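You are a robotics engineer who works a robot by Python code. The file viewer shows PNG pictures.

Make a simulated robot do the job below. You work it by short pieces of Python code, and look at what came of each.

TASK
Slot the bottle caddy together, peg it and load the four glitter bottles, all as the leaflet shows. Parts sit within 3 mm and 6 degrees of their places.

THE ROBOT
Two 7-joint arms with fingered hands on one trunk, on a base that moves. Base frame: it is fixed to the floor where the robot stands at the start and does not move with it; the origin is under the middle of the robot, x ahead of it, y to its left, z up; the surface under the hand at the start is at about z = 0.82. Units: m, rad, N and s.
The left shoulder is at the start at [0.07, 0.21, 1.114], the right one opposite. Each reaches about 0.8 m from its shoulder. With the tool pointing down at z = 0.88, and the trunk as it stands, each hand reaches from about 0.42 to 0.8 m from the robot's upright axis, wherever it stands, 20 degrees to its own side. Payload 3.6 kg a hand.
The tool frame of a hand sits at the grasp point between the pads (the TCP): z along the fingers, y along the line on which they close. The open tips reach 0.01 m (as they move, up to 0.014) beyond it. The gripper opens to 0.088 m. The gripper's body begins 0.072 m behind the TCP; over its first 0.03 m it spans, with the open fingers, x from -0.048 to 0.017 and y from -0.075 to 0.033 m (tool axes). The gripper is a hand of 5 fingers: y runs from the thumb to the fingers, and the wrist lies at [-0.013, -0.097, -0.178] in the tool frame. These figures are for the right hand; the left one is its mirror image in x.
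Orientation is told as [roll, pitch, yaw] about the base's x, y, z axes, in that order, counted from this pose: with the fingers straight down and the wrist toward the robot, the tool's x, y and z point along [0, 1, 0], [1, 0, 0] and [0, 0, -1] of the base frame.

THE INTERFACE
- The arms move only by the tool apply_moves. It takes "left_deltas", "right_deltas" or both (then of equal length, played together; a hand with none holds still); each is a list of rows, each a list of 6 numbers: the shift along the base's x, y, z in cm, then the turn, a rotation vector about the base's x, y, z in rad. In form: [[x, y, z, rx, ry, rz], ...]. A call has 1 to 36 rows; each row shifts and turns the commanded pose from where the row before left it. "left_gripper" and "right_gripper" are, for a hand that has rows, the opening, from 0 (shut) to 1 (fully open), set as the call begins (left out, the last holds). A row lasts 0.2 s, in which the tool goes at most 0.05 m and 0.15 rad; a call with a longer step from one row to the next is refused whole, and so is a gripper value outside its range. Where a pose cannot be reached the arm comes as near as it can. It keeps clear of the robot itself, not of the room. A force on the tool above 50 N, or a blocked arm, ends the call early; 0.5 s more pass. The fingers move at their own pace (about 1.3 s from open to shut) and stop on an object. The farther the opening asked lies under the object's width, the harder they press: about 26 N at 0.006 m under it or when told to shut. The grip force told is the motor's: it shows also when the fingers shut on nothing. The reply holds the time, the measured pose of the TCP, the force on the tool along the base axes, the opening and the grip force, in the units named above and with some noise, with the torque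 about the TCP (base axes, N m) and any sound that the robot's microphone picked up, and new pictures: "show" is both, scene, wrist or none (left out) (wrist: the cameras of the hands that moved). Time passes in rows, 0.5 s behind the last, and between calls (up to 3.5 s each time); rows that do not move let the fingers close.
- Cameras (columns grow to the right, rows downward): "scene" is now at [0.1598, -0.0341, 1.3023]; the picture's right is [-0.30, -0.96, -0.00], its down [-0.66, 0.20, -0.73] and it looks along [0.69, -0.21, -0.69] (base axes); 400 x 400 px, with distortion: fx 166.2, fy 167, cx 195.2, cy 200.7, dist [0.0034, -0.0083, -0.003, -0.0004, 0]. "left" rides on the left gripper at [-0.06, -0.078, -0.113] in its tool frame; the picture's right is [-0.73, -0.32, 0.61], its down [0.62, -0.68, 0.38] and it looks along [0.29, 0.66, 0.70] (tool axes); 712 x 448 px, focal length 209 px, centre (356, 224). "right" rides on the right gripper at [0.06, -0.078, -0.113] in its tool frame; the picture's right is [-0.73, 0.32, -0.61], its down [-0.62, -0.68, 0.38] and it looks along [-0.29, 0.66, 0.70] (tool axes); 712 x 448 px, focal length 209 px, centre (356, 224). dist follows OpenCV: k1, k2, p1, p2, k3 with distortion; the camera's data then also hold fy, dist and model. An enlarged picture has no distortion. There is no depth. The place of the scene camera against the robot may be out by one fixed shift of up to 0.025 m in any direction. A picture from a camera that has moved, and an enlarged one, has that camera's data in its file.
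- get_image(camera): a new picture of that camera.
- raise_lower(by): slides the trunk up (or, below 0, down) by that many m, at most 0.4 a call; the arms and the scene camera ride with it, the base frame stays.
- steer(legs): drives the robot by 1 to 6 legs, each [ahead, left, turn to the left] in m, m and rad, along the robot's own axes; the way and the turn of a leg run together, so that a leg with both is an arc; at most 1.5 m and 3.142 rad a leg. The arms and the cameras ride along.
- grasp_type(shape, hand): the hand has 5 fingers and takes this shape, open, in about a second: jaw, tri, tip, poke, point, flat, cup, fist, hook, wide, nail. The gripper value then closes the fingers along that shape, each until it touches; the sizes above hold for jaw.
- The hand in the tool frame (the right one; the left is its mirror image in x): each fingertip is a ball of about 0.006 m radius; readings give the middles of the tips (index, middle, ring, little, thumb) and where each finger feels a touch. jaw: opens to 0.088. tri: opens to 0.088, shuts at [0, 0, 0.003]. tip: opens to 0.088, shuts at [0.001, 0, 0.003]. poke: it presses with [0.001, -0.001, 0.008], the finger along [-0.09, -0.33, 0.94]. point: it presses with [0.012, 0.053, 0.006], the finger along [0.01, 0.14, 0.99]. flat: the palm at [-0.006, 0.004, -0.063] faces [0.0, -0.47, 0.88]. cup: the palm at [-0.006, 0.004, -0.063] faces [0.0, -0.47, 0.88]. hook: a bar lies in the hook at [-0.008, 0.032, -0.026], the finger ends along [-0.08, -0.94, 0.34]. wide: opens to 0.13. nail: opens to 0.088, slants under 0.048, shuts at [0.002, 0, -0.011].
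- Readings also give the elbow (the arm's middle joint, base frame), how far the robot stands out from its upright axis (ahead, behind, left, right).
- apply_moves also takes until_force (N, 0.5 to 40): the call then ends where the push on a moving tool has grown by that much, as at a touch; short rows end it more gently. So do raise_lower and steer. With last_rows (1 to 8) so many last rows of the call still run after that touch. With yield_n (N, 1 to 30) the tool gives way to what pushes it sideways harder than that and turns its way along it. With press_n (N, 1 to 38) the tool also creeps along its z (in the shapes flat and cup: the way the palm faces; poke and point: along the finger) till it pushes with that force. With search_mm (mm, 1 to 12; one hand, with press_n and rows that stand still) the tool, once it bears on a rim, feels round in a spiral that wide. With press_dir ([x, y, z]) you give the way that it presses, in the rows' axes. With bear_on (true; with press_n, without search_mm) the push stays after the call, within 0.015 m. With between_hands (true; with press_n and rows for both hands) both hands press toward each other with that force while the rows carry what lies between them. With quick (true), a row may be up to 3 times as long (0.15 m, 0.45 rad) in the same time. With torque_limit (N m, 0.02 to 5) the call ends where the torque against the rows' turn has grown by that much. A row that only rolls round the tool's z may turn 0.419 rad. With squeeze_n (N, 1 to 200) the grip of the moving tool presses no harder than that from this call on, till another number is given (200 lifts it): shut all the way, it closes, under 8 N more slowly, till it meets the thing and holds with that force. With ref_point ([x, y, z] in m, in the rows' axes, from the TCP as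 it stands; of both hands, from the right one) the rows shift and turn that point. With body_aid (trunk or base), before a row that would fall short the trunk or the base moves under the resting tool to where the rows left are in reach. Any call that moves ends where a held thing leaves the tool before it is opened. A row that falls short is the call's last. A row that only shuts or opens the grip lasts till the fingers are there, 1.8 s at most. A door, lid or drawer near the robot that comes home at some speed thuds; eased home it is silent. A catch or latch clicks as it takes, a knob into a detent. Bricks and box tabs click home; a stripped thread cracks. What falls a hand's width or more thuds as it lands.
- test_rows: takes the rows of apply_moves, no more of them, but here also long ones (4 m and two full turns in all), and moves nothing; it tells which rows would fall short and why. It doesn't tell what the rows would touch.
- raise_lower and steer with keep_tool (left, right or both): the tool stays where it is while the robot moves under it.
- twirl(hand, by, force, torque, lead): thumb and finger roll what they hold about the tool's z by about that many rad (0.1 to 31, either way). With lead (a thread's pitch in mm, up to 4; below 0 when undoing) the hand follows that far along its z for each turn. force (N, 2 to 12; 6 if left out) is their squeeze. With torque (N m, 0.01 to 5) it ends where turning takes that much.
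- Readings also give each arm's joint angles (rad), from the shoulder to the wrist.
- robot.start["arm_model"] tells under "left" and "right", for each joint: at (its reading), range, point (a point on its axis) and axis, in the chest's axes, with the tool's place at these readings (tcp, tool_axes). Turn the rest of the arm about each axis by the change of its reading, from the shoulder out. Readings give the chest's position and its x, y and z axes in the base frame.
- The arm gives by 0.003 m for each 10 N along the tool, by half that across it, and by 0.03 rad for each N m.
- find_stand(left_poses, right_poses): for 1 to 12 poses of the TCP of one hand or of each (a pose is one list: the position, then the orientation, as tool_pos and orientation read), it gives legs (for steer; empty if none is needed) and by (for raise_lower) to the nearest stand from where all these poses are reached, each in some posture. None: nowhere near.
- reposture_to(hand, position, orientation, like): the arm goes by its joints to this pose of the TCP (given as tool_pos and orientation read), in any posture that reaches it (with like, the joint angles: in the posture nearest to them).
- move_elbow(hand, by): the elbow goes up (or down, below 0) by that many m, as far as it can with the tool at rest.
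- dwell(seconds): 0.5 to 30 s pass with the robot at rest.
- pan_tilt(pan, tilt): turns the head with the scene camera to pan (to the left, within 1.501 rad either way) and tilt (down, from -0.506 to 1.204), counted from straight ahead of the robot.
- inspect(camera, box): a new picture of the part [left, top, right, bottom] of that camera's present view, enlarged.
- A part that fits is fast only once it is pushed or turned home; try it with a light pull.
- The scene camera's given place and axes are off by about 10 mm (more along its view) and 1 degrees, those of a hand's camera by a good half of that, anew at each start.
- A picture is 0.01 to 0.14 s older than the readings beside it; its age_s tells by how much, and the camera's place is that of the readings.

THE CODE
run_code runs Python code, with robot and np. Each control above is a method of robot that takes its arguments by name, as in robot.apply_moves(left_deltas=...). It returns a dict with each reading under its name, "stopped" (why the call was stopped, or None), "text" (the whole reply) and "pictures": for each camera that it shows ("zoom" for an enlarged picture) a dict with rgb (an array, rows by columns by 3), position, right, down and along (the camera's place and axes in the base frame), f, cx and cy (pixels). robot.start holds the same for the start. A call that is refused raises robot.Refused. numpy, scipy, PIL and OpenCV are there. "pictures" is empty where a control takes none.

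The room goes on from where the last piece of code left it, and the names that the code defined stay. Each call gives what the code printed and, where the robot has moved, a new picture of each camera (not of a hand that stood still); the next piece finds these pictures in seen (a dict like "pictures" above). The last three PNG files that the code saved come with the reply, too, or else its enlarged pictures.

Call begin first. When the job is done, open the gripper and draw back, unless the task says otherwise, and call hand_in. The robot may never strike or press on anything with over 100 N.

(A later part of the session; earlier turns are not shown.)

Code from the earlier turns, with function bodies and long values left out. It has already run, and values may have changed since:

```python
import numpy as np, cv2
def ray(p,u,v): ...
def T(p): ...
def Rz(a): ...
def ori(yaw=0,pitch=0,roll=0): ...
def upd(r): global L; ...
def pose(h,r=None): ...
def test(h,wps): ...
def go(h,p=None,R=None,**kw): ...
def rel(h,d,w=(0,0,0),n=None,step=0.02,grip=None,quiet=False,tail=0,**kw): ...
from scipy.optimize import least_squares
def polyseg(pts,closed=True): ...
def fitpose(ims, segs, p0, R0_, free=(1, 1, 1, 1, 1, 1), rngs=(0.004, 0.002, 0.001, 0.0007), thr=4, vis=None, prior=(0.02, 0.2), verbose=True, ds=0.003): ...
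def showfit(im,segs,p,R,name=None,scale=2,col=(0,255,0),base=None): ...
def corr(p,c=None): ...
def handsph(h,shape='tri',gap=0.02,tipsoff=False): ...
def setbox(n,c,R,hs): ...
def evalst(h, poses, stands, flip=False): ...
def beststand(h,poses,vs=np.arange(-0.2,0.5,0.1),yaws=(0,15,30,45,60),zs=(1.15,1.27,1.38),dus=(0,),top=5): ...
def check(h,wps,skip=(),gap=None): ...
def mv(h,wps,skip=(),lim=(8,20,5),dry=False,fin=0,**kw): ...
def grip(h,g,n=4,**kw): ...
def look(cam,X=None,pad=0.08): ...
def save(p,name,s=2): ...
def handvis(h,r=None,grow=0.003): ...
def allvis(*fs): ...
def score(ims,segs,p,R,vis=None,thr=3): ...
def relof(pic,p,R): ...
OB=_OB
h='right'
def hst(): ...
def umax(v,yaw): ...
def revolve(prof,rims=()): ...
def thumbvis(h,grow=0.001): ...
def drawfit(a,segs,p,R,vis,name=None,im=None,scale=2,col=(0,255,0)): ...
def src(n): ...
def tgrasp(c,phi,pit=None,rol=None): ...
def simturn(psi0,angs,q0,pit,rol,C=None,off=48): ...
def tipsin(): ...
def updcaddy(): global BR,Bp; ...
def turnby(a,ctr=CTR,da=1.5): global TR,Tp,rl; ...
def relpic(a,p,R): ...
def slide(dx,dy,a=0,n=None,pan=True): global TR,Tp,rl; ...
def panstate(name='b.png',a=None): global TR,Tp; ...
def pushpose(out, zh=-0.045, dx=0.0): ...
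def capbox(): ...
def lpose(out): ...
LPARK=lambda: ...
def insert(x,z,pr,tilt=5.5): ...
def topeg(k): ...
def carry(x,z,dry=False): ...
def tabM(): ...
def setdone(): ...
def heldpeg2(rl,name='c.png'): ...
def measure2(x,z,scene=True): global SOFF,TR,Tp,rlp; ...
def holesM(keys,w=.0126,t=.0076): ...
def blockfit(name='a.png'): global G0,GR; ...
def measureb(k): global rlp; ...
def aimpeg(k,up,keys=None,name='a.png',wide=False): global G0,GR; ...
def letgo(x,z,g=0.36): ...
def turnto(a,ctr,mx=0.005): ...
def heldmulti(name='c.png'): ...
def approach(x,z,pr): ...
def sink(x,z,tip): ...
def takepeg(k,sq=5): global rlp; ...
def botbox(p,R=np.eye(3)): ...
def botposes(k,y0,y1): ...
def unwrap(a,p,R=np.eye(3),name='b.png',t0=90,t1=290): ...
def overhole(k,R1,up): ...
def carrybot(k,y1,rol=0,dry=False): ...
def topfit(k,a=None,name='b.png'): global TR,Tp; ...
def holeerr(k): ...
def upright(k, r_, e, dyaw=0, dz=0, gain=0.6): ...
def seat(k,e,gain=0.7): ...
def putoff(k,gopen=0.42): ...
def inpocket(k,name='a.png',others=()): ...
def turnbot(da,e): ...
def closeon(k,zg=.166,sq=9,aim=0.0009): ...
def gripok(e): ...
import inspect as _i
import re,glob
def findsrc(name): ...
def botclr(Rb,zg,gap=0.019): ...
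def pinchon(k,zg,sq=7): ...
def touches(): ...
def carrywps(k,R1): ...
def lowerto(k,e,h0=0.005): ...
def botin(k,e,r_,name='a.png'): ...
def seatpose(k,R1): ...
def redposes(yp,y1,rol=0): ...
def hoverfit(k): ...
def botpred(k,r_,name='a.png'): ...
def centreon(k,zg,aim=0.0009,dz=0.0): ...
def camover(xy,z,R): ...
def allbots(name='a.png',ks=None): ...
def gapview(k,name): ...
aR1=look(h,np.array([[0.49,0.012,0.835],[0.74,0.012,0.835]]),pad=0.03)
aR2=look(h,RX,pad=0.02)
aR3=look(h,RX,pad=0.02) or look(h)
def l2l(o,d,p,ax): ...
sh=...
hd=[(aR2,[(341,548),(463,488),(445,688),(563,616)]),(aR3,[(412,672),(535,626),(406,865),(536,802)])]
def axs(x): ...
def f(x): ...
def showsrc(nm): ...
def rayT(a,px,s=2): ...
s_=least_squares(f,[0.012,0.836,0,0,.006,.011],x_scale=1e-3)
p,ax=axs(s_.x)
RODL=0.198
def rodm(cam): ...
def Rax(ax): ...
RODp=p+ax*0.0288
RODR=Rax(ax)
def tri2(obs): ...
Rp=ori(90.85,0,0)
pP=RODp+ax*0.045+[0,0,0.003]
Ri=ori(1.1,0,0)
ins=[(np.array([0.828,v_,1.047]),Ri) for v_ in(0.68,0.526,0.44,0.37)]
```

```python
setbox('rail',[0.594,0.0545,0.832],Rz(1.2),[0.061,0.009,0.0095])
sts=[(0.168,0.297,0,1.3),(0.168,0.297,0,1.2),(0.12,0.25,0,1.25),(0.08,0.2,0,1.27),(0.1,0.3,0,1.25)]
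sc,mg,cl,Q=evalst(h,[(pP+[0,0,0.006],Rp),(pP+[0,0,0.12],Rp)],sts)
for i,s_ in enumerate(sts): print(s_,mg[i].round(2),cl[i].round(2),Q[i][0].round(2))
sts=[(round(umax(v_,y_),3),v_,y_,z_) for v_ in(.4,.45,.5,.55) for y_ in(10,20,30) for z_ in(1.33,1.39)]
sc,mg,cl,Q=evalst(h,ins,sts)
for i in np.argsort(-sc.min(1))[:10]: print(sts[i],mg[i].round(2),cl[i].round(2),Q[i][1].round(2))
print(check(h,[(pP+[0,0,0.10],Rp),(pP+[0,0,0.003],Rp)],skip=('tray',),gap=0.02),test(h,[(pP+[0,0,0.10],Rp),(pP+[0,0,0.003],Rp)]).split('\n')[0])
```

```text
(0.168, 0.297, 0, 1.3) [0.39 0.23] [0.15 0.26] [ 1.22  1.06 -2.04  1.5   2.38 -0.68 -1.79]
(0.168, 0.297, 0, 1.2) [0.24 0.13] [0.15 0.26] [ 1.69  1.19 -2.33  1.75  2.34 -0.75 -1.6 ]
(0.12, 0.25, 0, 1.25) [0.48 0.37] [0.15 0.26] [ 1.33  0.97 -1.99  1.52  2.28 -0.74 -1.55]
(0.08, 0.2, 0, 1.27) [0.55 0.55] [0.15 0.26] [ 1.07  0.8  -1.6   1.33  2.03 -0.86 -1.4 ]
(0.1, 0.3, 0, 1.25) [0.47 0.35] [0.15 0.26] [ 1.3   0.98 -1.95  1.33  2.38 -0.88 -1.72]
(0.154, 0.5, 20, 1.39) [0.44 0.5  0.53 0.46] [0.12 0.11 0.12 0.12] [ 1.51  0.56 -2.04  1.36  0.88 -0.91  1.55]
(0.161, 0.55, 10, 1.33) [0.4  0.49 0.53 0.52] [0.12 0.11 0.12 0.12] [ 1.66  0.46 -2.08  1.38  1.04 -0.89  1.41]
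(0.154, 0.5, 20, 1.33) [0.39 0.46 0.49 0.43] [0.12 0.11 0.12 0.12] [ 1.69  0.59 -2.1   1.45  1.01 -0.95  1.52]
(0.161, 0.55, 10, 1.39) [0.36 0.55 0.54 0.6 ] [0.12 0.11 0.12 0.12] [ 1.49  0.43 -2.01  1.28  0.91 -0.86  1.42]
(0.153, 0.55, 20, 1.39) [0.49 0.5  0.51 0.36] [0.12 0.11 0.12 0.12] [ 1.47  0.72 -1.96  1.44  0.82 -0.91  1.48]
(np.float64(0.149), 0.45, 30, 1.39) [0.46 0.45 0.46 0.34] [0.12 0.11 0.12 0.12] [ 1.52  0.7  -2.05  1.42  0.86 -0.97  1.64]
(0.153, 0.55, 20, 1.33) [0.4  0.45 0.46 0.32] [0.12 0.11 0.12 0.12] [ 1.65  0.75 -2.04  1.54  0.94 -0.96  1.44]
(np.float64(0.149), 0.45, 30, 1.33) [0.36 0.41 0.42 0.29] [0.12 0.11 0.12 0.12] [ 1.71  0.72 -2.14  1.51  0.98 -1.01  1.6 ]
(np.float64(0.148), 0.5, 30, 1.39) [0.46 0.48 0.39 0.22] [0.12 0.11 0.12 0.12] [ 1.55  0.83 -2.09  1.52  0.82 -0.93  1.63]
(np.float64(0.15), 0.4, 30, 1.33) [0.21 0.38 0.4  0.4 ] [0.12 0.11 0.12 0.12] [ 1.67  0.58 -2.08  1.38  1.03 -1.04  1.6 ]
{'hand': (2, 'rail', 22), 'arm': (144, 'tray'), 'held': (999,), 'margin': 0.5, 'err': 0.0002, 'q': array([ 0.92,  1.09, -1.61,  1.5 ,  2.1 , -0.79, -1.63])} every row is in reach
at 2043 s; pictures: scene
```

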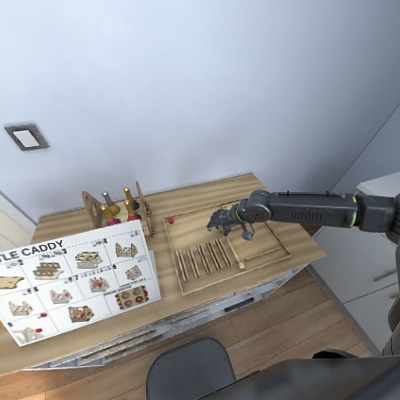

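```python
upd(robot.grasp_type(shape='tri',hand=h)); grip(h,0.24,n=6,quiet=True,squeeze_n=6)
print(L[h+'_finger_gap'],np.round(np.array(L['right_fingertips'])*1000,1))
mv(h,[(pP+[0,0,0.09],Rp),(pP+[0,0,0.03],Rp)],step=0.02)
def rodfit(p0,R0_,name='a.png',extra=None,free=(1,1,1,0,1,1),rngs=(.003,.002,.001,.0007),a=None,prior=(0.004,0.05),pad=0.02):
    a=a or look(h,np.array([p0+R0_[:,2]*t for t in(-0.02,RODL)]),pad=pad) or look(h)
    vis=allvis(handvis(h),thumbvis(h),*(extra or []))
    p,R=fitpose([a],rodm,p0,R0_,free=(1,1,1,1,1,1),vis=vis,thr=3,ds=0.002,rngs=rngs,prior=prior,verbose=False); s=score([a],rodm,p,R,vis,3)
    if name: drawfit(a,rodm,p,R,vis,name)
    r_=relof(a,p,R); ax=r_[1][:,2]; g=r_[0]+ax*(-r_[0][0]/ax[0])
    print('  rod',s,p.round(4),R[:,2].round(4),'| in tool: at x=0',(g*1000).round(1),'from head',round(-r_[0][0]/ax[0]*1000,1),'axis',ax.round(4))
    return p,R,r_,g,a
p_,R_,rr_,g,a=rodfit(RODp,RODR)
```

```text
0.0217 [[  7.   17.2   3.2]
 [ -6.6  16.2   2.8]
 [-20.8  -6.3 -46.8]
 [-30.7  -7.4 -52.4]
 [ -0.4 -17.4   3.4]]
check {'hand': (19, 'rail', 23), 'arm': (171, 'tray'), 'held': (999,), 'margin': 0.51, 'err': 0.0002, 'q': array([ 0.96,  1.14, -1.6 ,  1.59,  2.07, -0.82, -1.56])} 
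t=2048.4 stop=None baseT=(0.168,0.297,-0.2) chest_z=1.2948
 right: p=[0.573  0.01   0.8679] ypr=[90.9  0.  -0.1] F=[-0.5 -0.7 -0.2] M=[-0.01 -0.01  0.05] gap=0.0217 gf=0.0 el=[ 0.363 -0.186  1.213] q=[ 1.    1.15 -1.64  1.6   2.09 -0.81 -1.56]
  | stops so far: 1
  arm clear (171, 'tray')
  rod (92, 107) [0.5271 0.0106 0.8363] [0.9999 0.0165 0.0025] | in tool: at x=0 [ 0.   1.7 31.7] from head 45.5 axis [-1.      0.0025 -0.0007]
at 2048 s; pictures: scene, right, a.png
```

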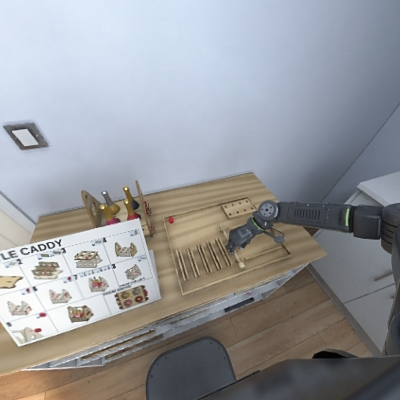

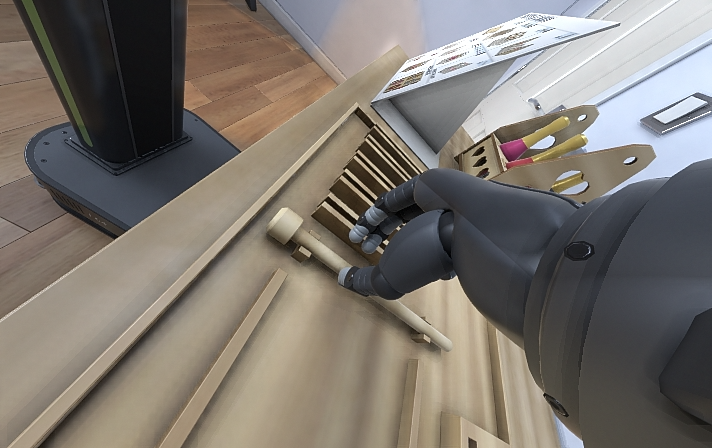

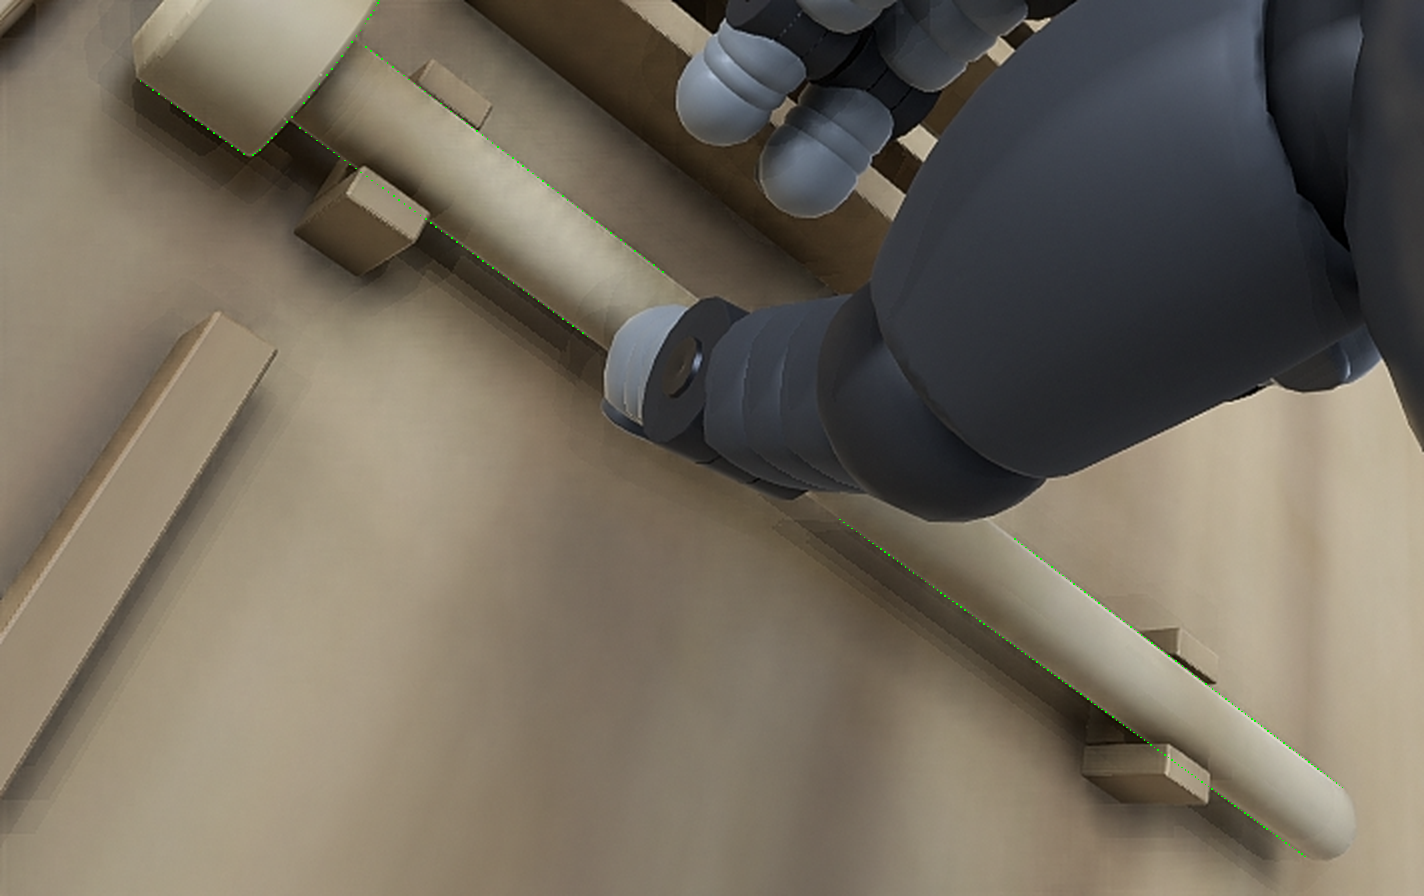

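```python
p0,Ra=pose(h)
r=rel(h,[0.001,0.0015,-0.016],n=6,tail=3,quiet=True,until_force=2); hst(); p_,R_,rr_,g,a=rodfit(p_,R_,'b.png',pad=0.03)
r=rel(h,[0,0,0.8385-pose(h)[0][2]],n=8,tail=3,quiet=True,until_force=1.5); print(r['stopped']); hst(); print(touches()); p_,R_,rr_,g,a=rodfit(p_,R_,pad=0.03)
```

```text
hand [0.5737 0.0133 0.8512] [90.9  0.1 -0.1] F [ 0.13  0.24 -0.25] 
  rod (93, 110) [0.5275 0.0108 0.8355] [0.9999 0.015  0.0012] | in tool: at x=0 [ 0.  -0.5 14.8] from head 46.1 axis [-1.      0.0025  0.0004]
stopped in row 5 (right hand): the force on the tool changed by as much as was asked; the commanded pose now lies on the row's line, as far along as the tool got
  hand [0.5742 0.0138 0.8484] [90.9  0.  -0.1] F [-0.23 -0.21  0.  ] stopped in row 5 (right hand): the force on the tool changed by as much as was asked; the commanded pose now lies on the row's line, as far along as the tool got
[None, [-0.0065, 0.0309, 0.0009], None, None, None]
  rod (89, 109) [0.5279 0.0109 0.836 ] [0.9999 0.0151 0.0012] | in tool: at x=0 [ 0.  -1.1 12.3] from head 47.0 axis [-1.      0.0024  0.0005]
at 2052 s; pictures: scene, right, b.png, a.png
```

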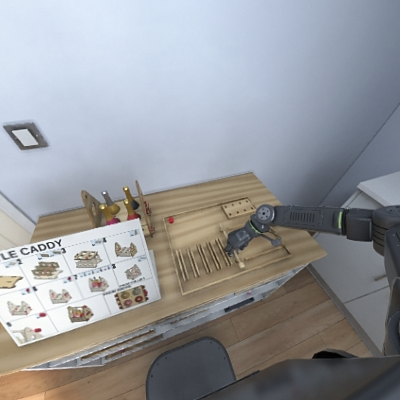

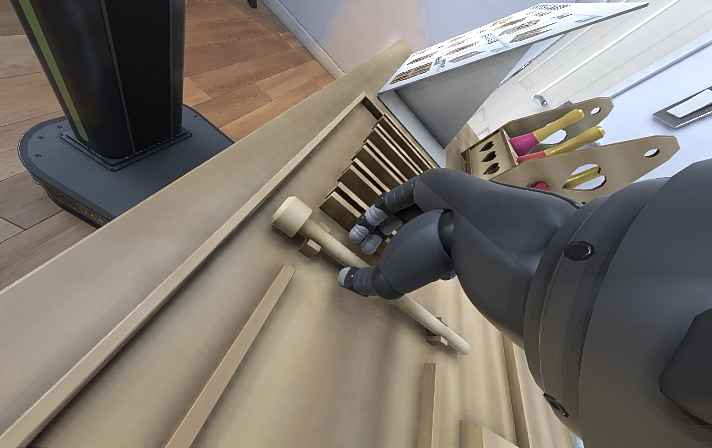

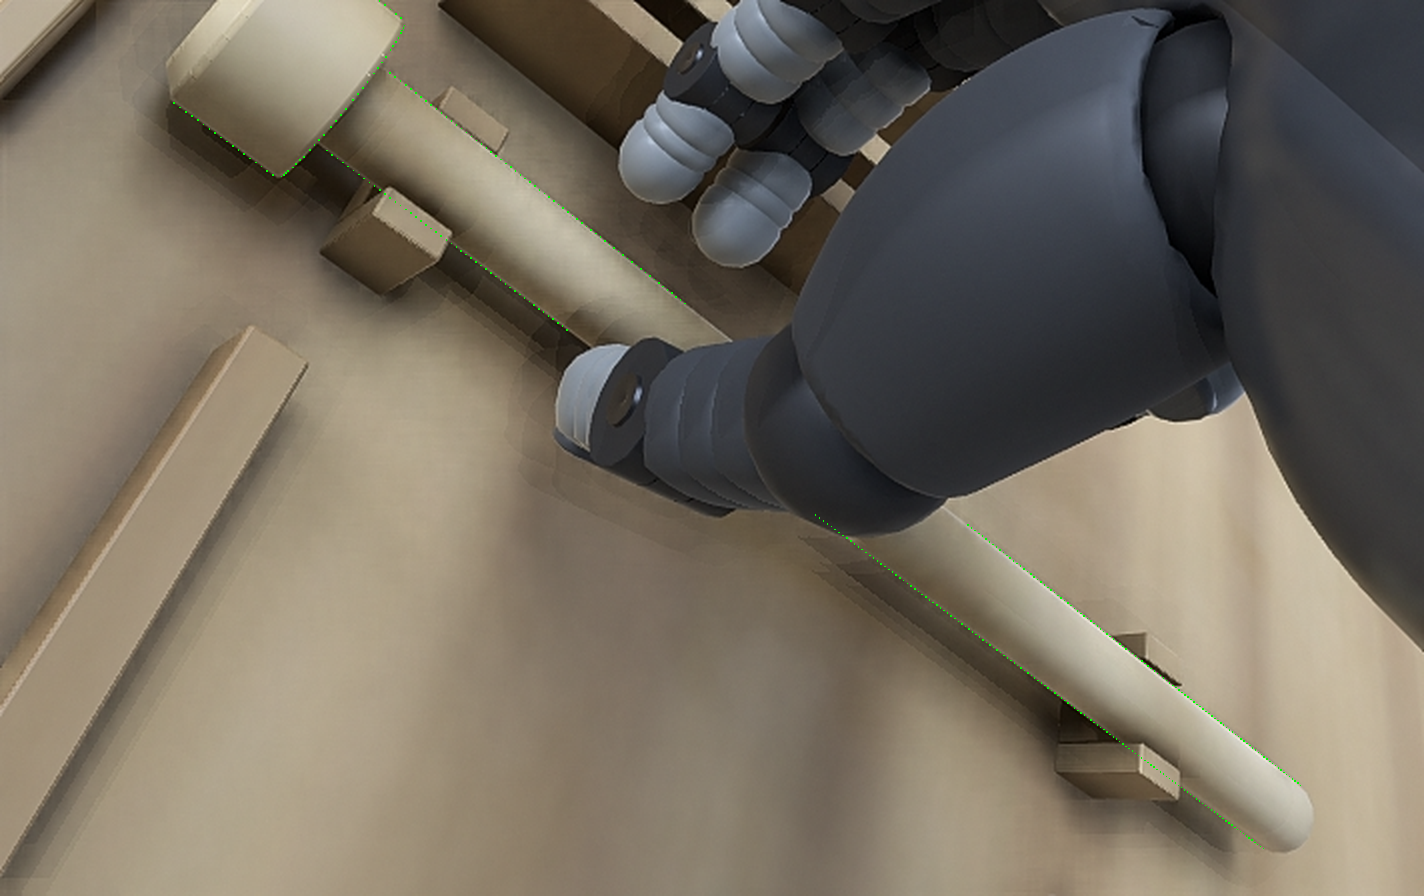

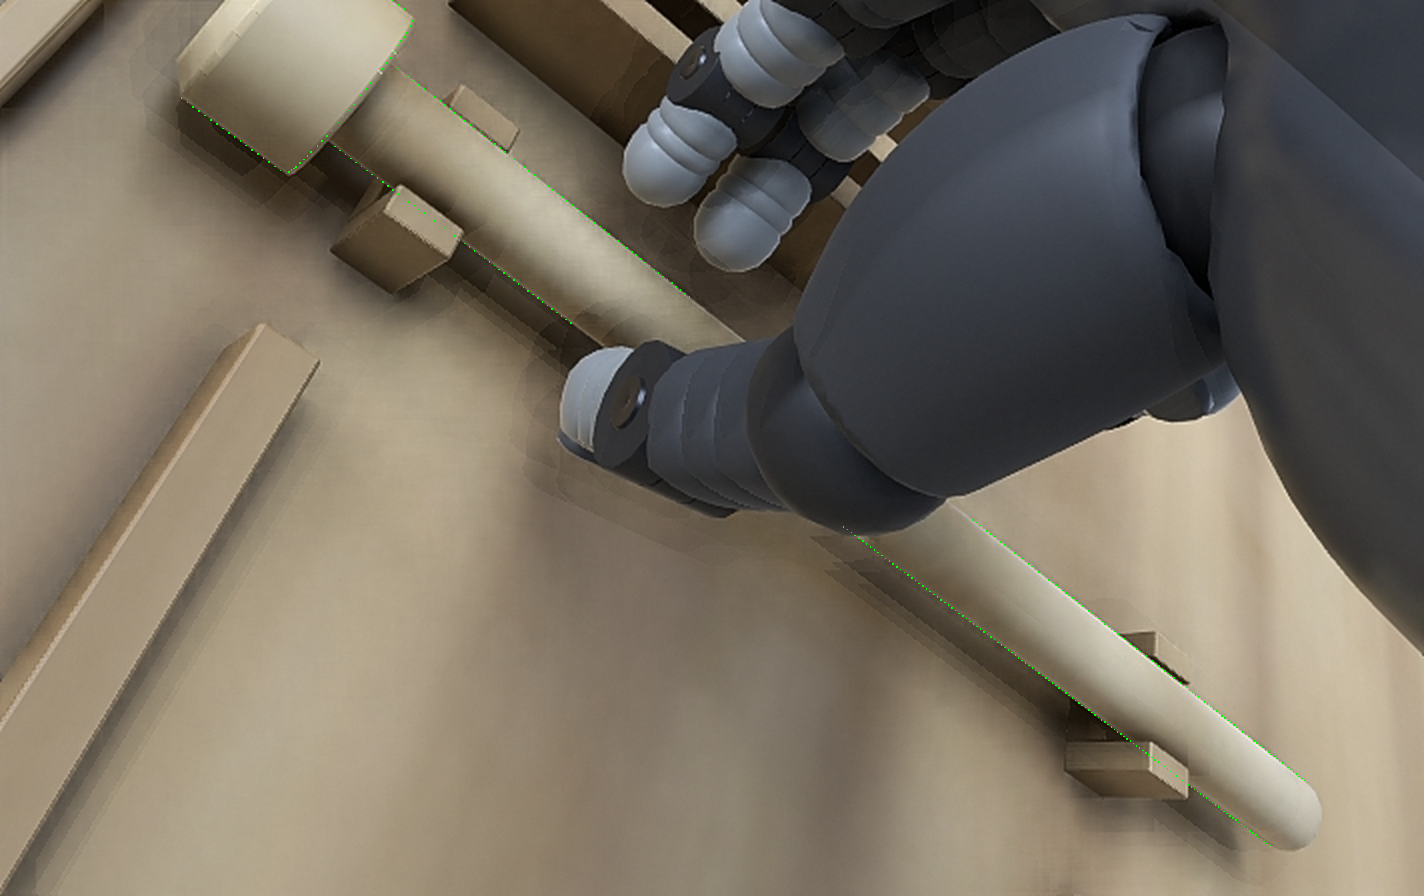

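```python
rel(h,[0,-0.0005,0.006],n=2,tail=2,quiet=True); grip(h,0.195,n=4,quiet=True); print(L[h+'_finger_gap'],np.round(np.array(L['right_fingertips'])*1000,1)[[0,1,4]])
Rp=ori(90.85,-9,0); c=np.array([0.574,0.0117,0.8365])
go(h,c-Rp@[0,0,0.0025]+[0,0,0.014],Rp,step=0.003,astep=0.04,quiet=True,until_force=1.5); rel(h,[0,0,0],n=2,quiet=True); hst()
p_,R_,rr_,g,a=rodfit(p_,R_,'b.png',pad=0.03)
r=rel(h,[0,0,-0.008],n=6,tail=3,quiet=True,until_force=1.5); print(r['stopped']); hst(); print(touches()); p_,R_,rr_,g,a=rodfit(p_,R_,pad=0.03)
```

```text
0.019 [[  7.3  14.    2.9]
 [ -7.3  15.    3.5]
 [ -0.1 -14.8   1.3]]
  hand [0.5735 0.0114 0.8527] [90.8 -8.9  0.1] F [-0.41 -0.3   0.2 ] 
  rod (85, 108) [0.5272 0.0126 0.8341] [ 0.9998  0.018  -0.0022] | in tool: at x=0 [ 0.  -0.1 18.6] from head 47.2 axis [-1.      0.0049 -0.0001]
None
  hand [0.5738 0.0106 0.8458] [90.8 -8.9  0.2] F [0.15 0.22 0.11] 
[None, None, None, None, None]
  rod (79, 102) [0.5281 0.0126 0.835 ] [0.9999 0.015  0.0012] | in tool: at x=0 [ 0.   1.4 10.3] from head 47.0 axis [-1.      0.0025 -0.0036]
at 2058 s; pictures: scene, right, b.png, a.png
```

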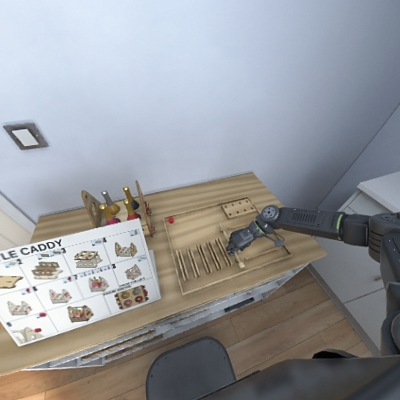

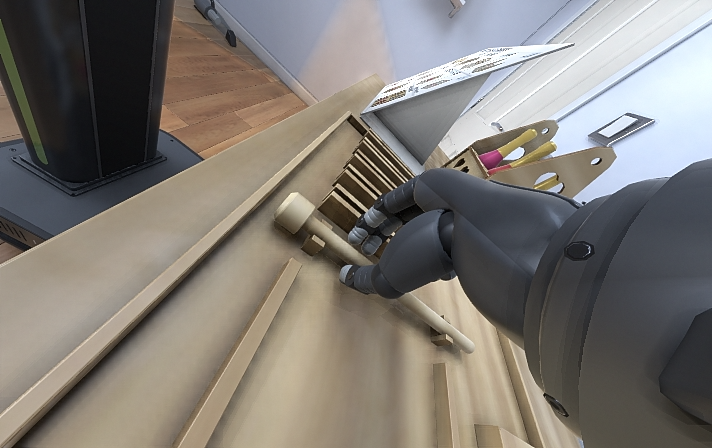

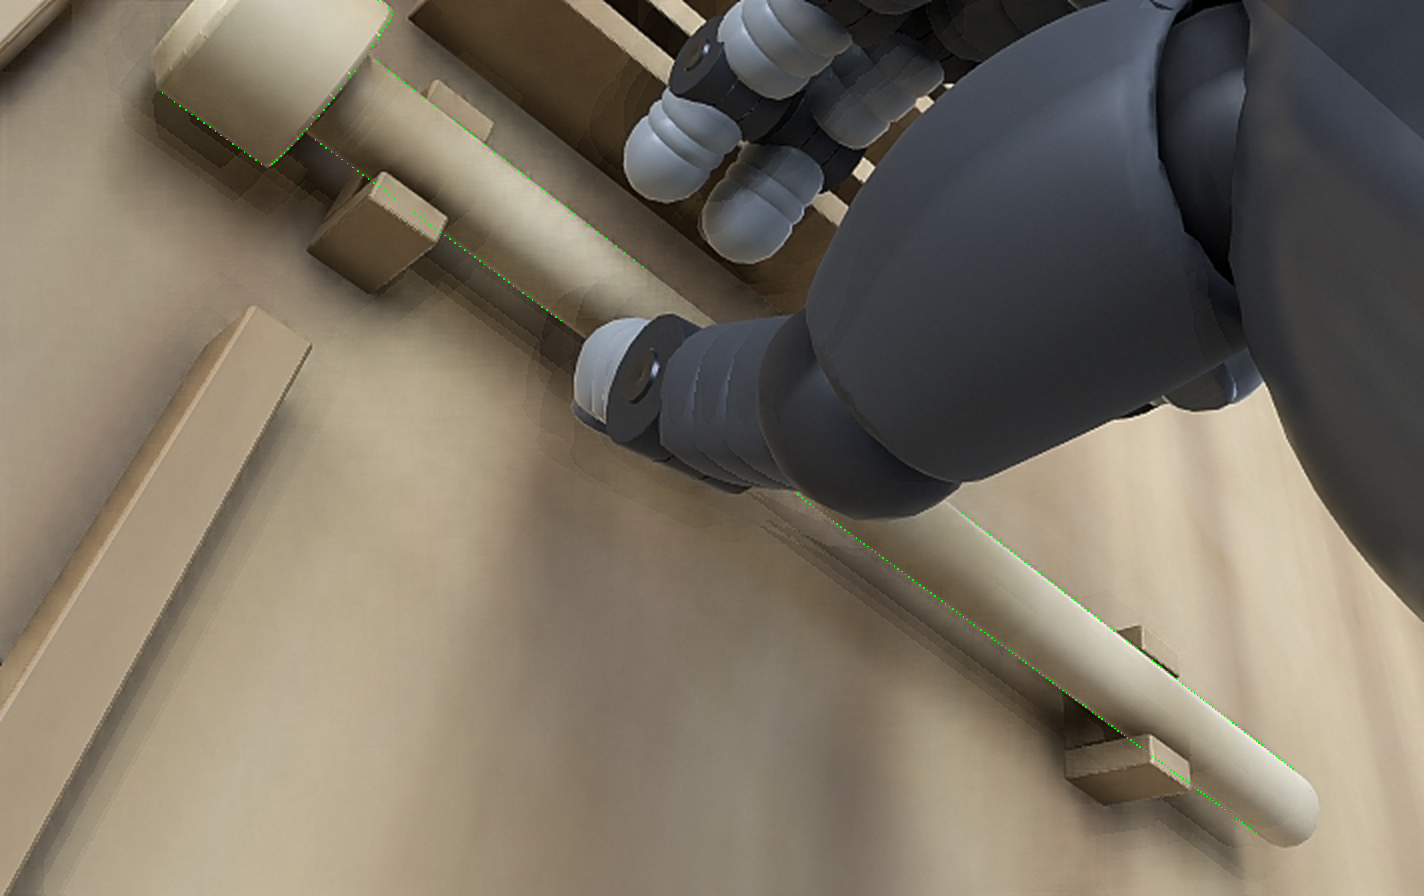

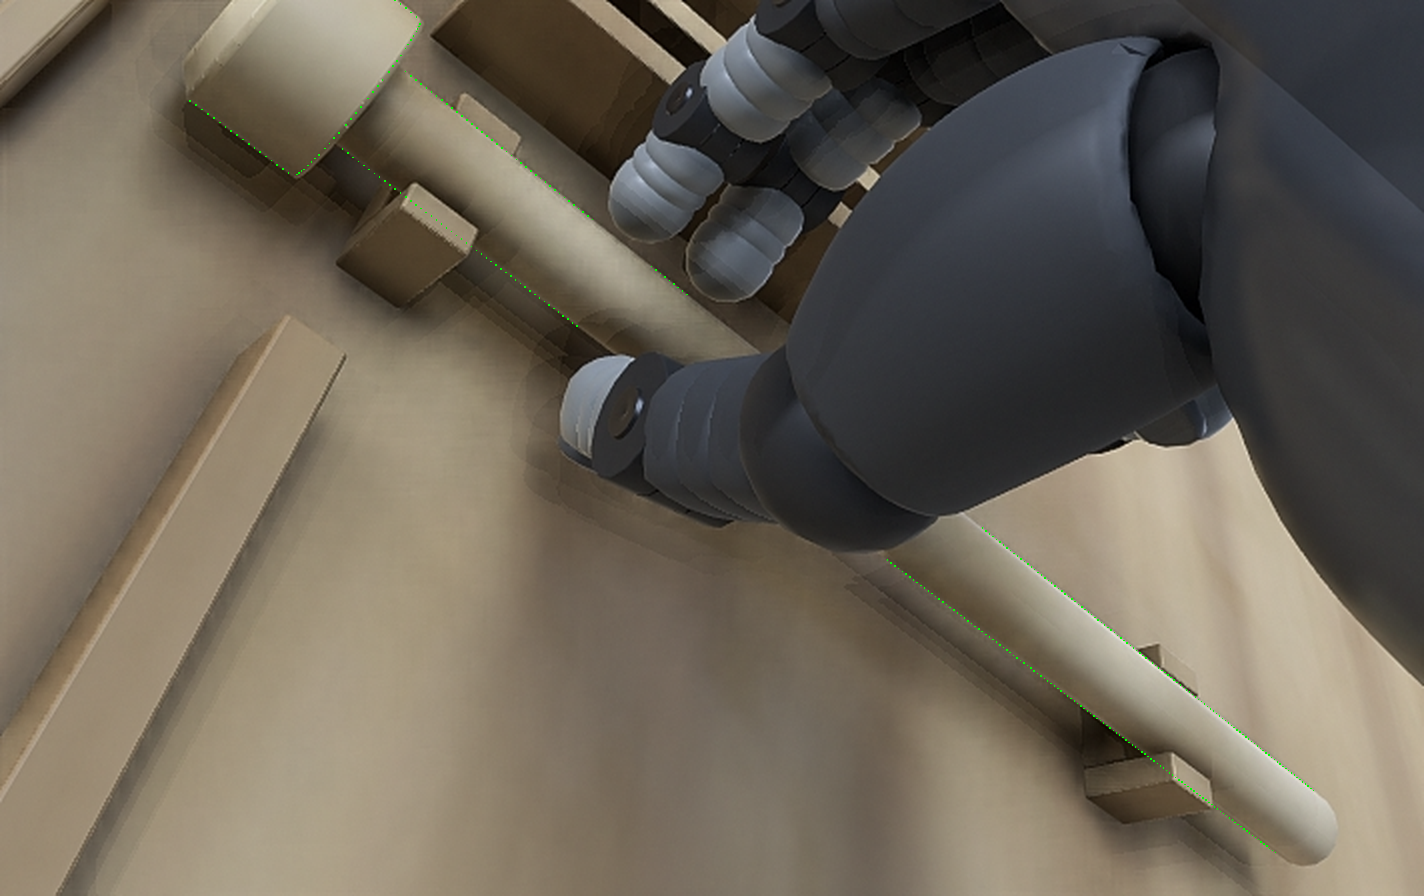

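```python
r=rel(h,[0,0.0006,-0.006],n=8,tail=3,quiet=True,until_force=1.5); print(r['stopped']); hst(); print(touches()); p_,R_,rr_,g,a=rodfit(p_,R_,pad=0.03)
z1=look('scene',np.array([pose(h)[0]]),pad=0.05); save(z1,'b.png',2)
```

```text
None
  hand [0.5751 0.0116 0.8378] [90.8 -8.9  0.1] F [-0.02 -0.77  0.96] 
[None, [-0.007, 0.0326, -0.0039], None, None, [0.0034, -0.0183, 0.0104]]
  rod (70, 89) [0.5275 0.0132 0.8365] [ 0.9998  0.0178 -0.0007] | in tool: at x=0 [0.  1.6 3.5] from head 47.1 axis [-1.      0.0036 -0.0023]
at 2060 s; pictures: scene, right, a.png, b.png
```

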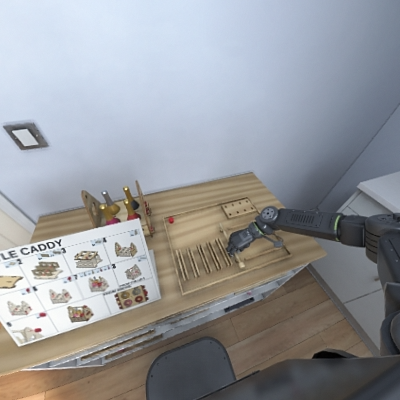

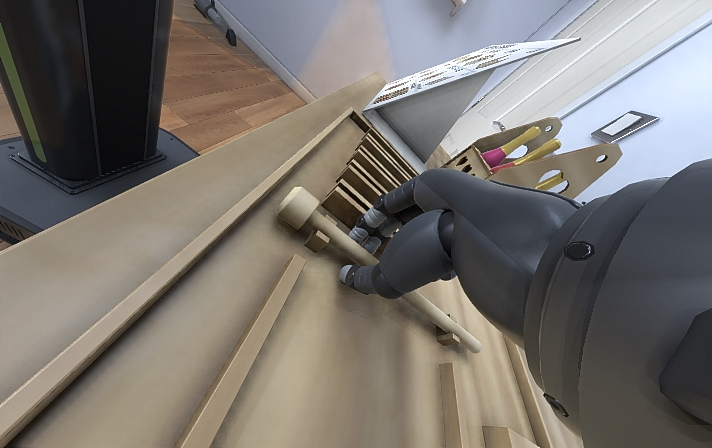

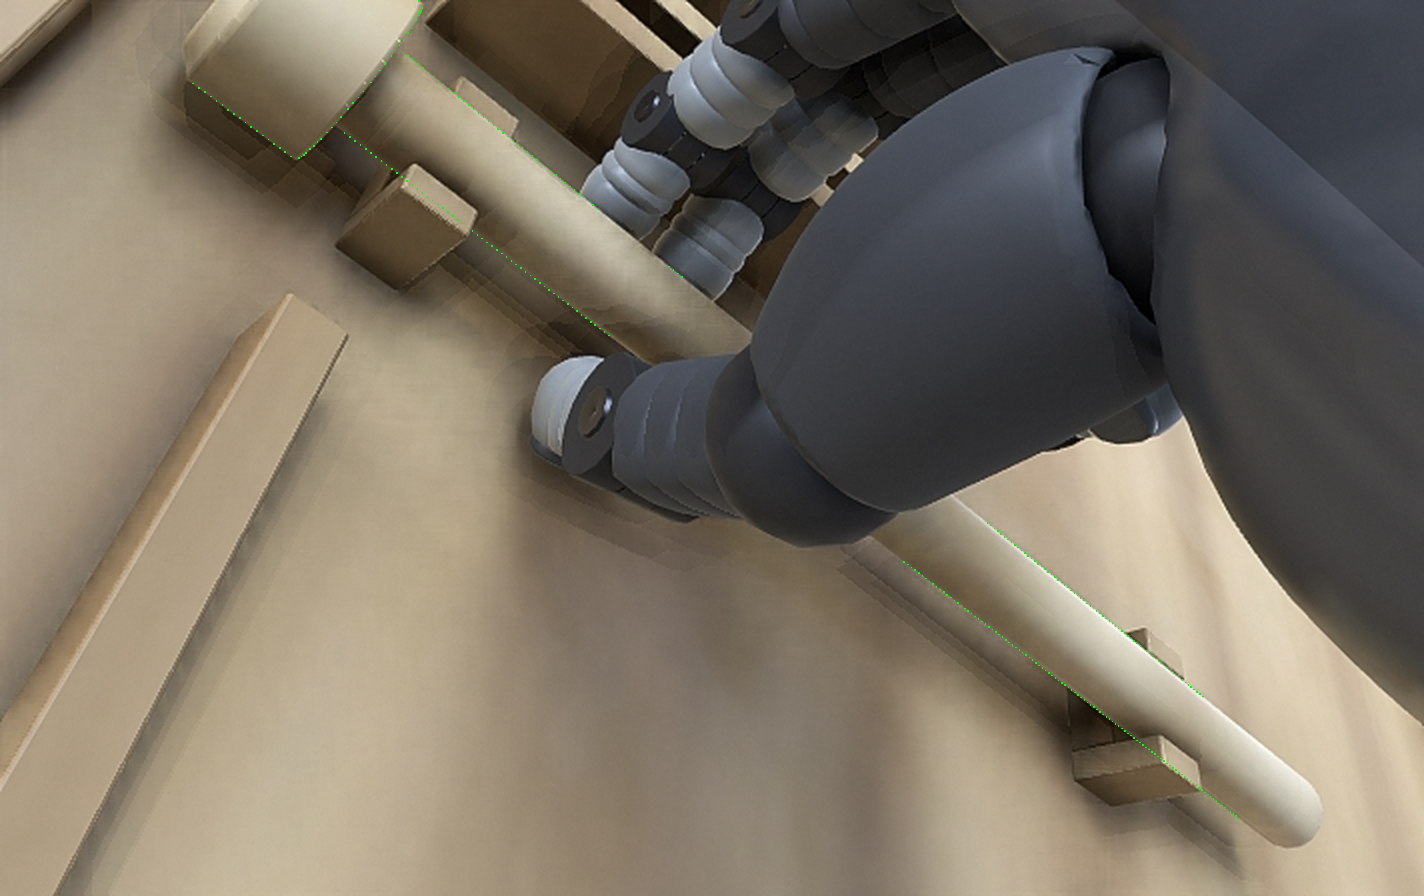

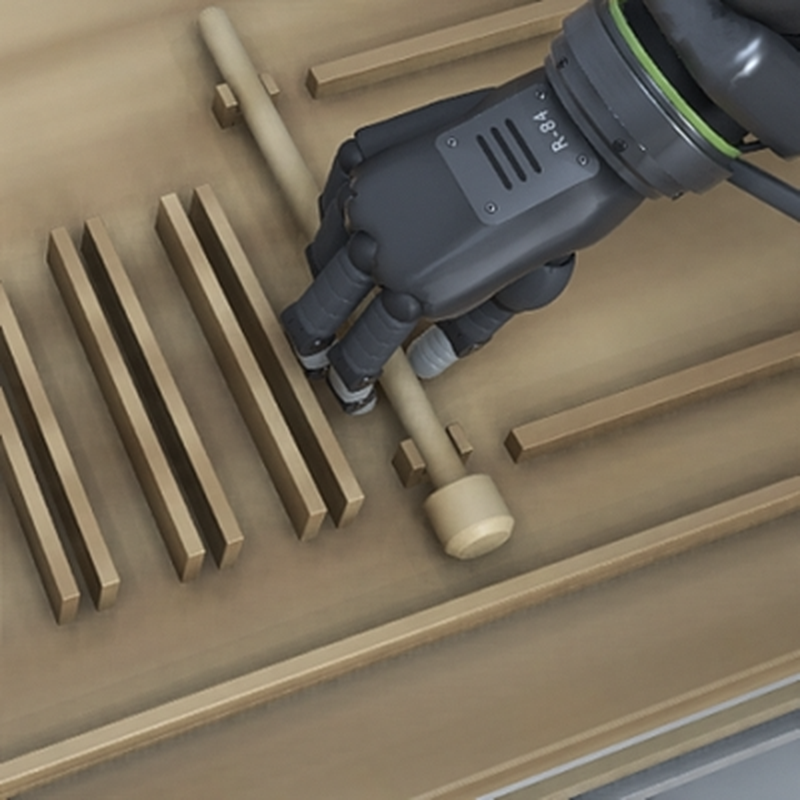

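```python
rel(h,[0,0,0.0018],n=2,tail=3,quiet=True); hst(); print(touches()); p_,R_,rr_,g,a=rodfit(p_,R_,'b.png',pad=0.03)
grip(h,0.0,n=9,squeeze_n=6,quiet=True); hst(); print(touches(),L[h+'_finger_gap'],L[h+'_gripper_force']); print(np.round(np.array(L['right_fingertips'])*1000,1)[[0,1,4]])
p_,R_,rr_,g,a=rodfit(p_,R_,pad=0.03)
```

```text
hand [0.5739 0.0129 0.8404] [90.8 -8.9  0.1] F [ 0.   -0.3   0.05] 
[None, [-0.0066, 0.0324, -0.0038], None, None, None]
  rod (82, 103) [0.5265 0.0127 0.8346] [ 0.9999  0.0167 -0.0007] | in tool: at x=0 [0.  1.2 5. ] from head 47.1 axis [-1.      0.0037 -0.0018]
  hand [0.5739 0.0132 0.8406] [90.8 -8.9  0.2] F [-0.18  0.19  0.09] 
[[0.0082, 0.0075, -0.0098], None, None, None, None] 0.0047 6.0
[[ 7.1  5.2  1.9]
 [-7.5  3.   2.1]
 [ 0.7 -3.8  1.4]]
  rod (31, 95) [0.5291 0.0074 0.839 ] [ 0.9981 -0.0281  0.0544] | in tool: at x=0 [ 0.  -5.4 -2.7] from head 44.7 axis [-0.9975 -0.0319 -0.0633]
at 2064 s; pictures: scene, right, b.png, a.png
```

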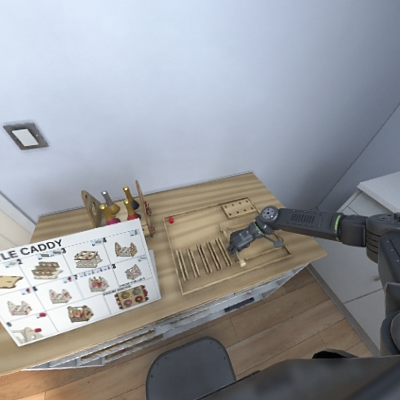

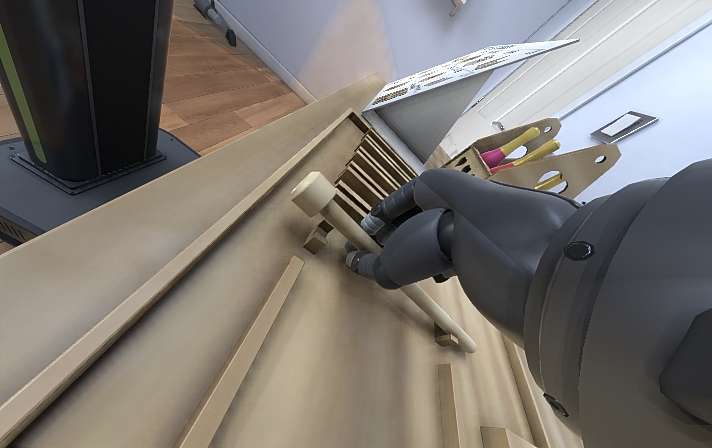

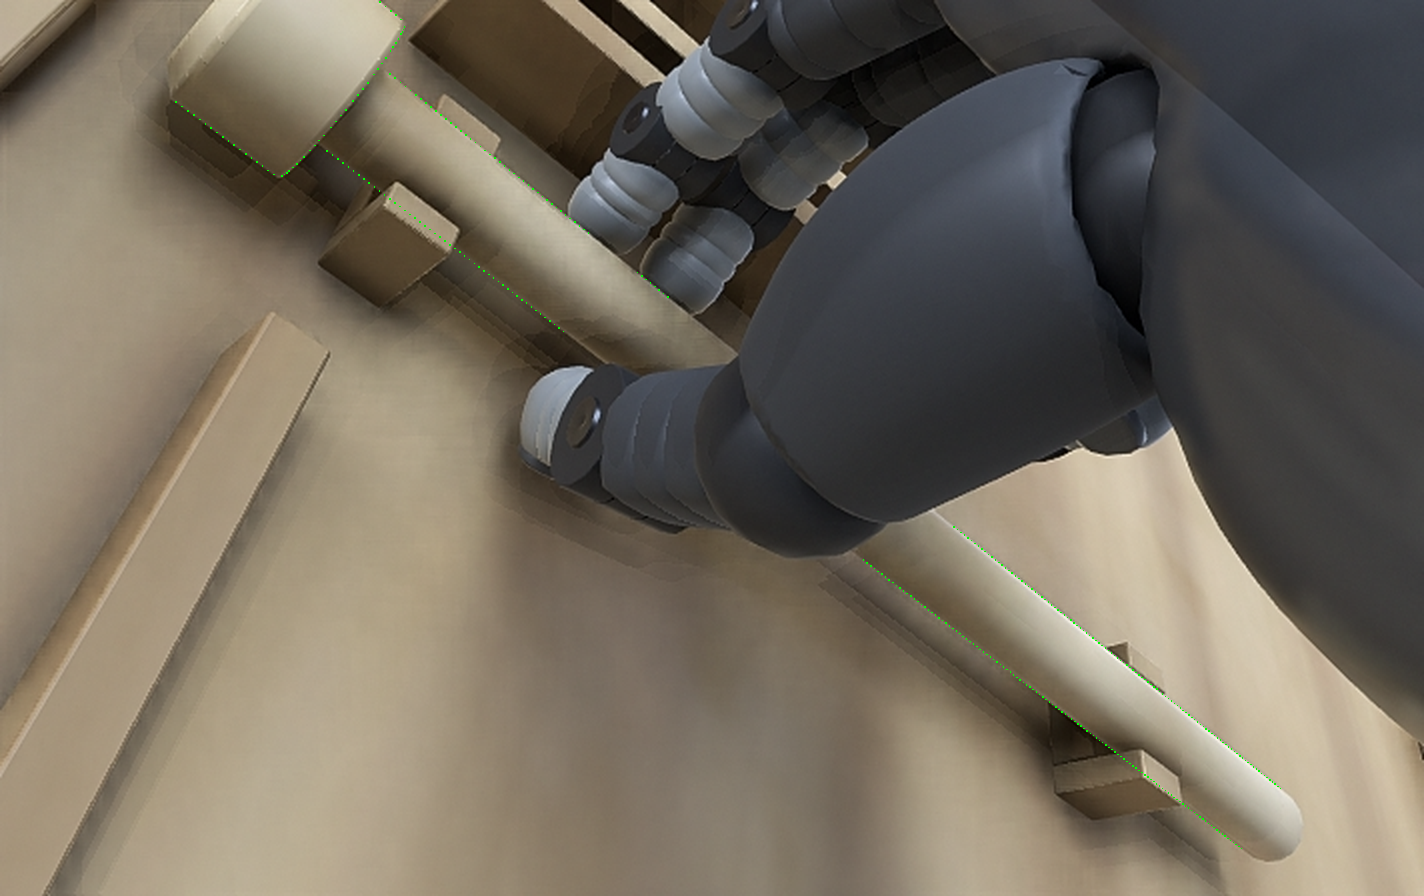

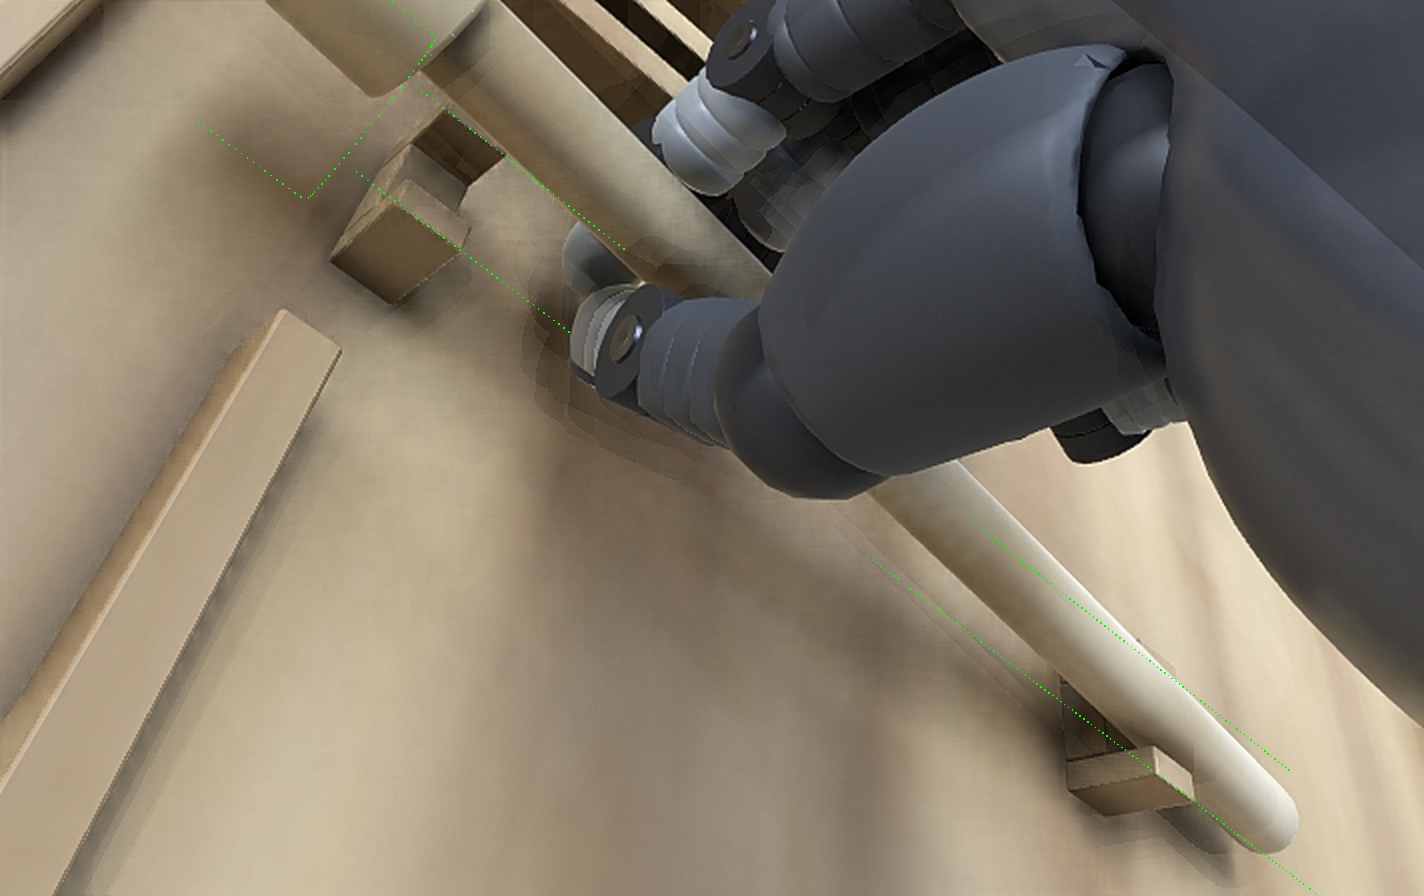

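```python
for g_ in(0.045,0.085,0.125,0.165,0.205):
    grip(h,g_,n=3,quiet=True); print(g_,L[h+'_finger_gap'],touches(),[ln for ln in L['text'].split('\n') if 'sound' in ln or 'hear' in ln])
hst(); p_,R_,rr_,g,a=rodfit(np.array([0.5272,0.0122,0.8355]),RODR,pad=0.03)
```

```text
0.045 0.002 [[0.0085, 0.0068, -0.01], None, None, None, None] []
0.085 0.0086 [None, None, None, None, None] []
0.125 0.0119 [None, None, None, None, None] []
0.165 0.0144 [None, None, None, None, None] []
0.205 0.0173 [None, [-0.0075, 0.0335, -0.0019], None, None, None] []
  hand [0.5739 0.013  0.8407] [90.8 -8.9  0.1] F [ 0.05 -0.45  0.15] 
  rod (88, 106) [0.527  0.0126 0.8347] [ 0.9997  0.024  -0.0016] | in tool: at x=0 [0.  1.2 5.2] from head 46.7 axis [-0.9999  0.0108  0.0002]
at 2068 s; pictures: scene, right, a.png
```

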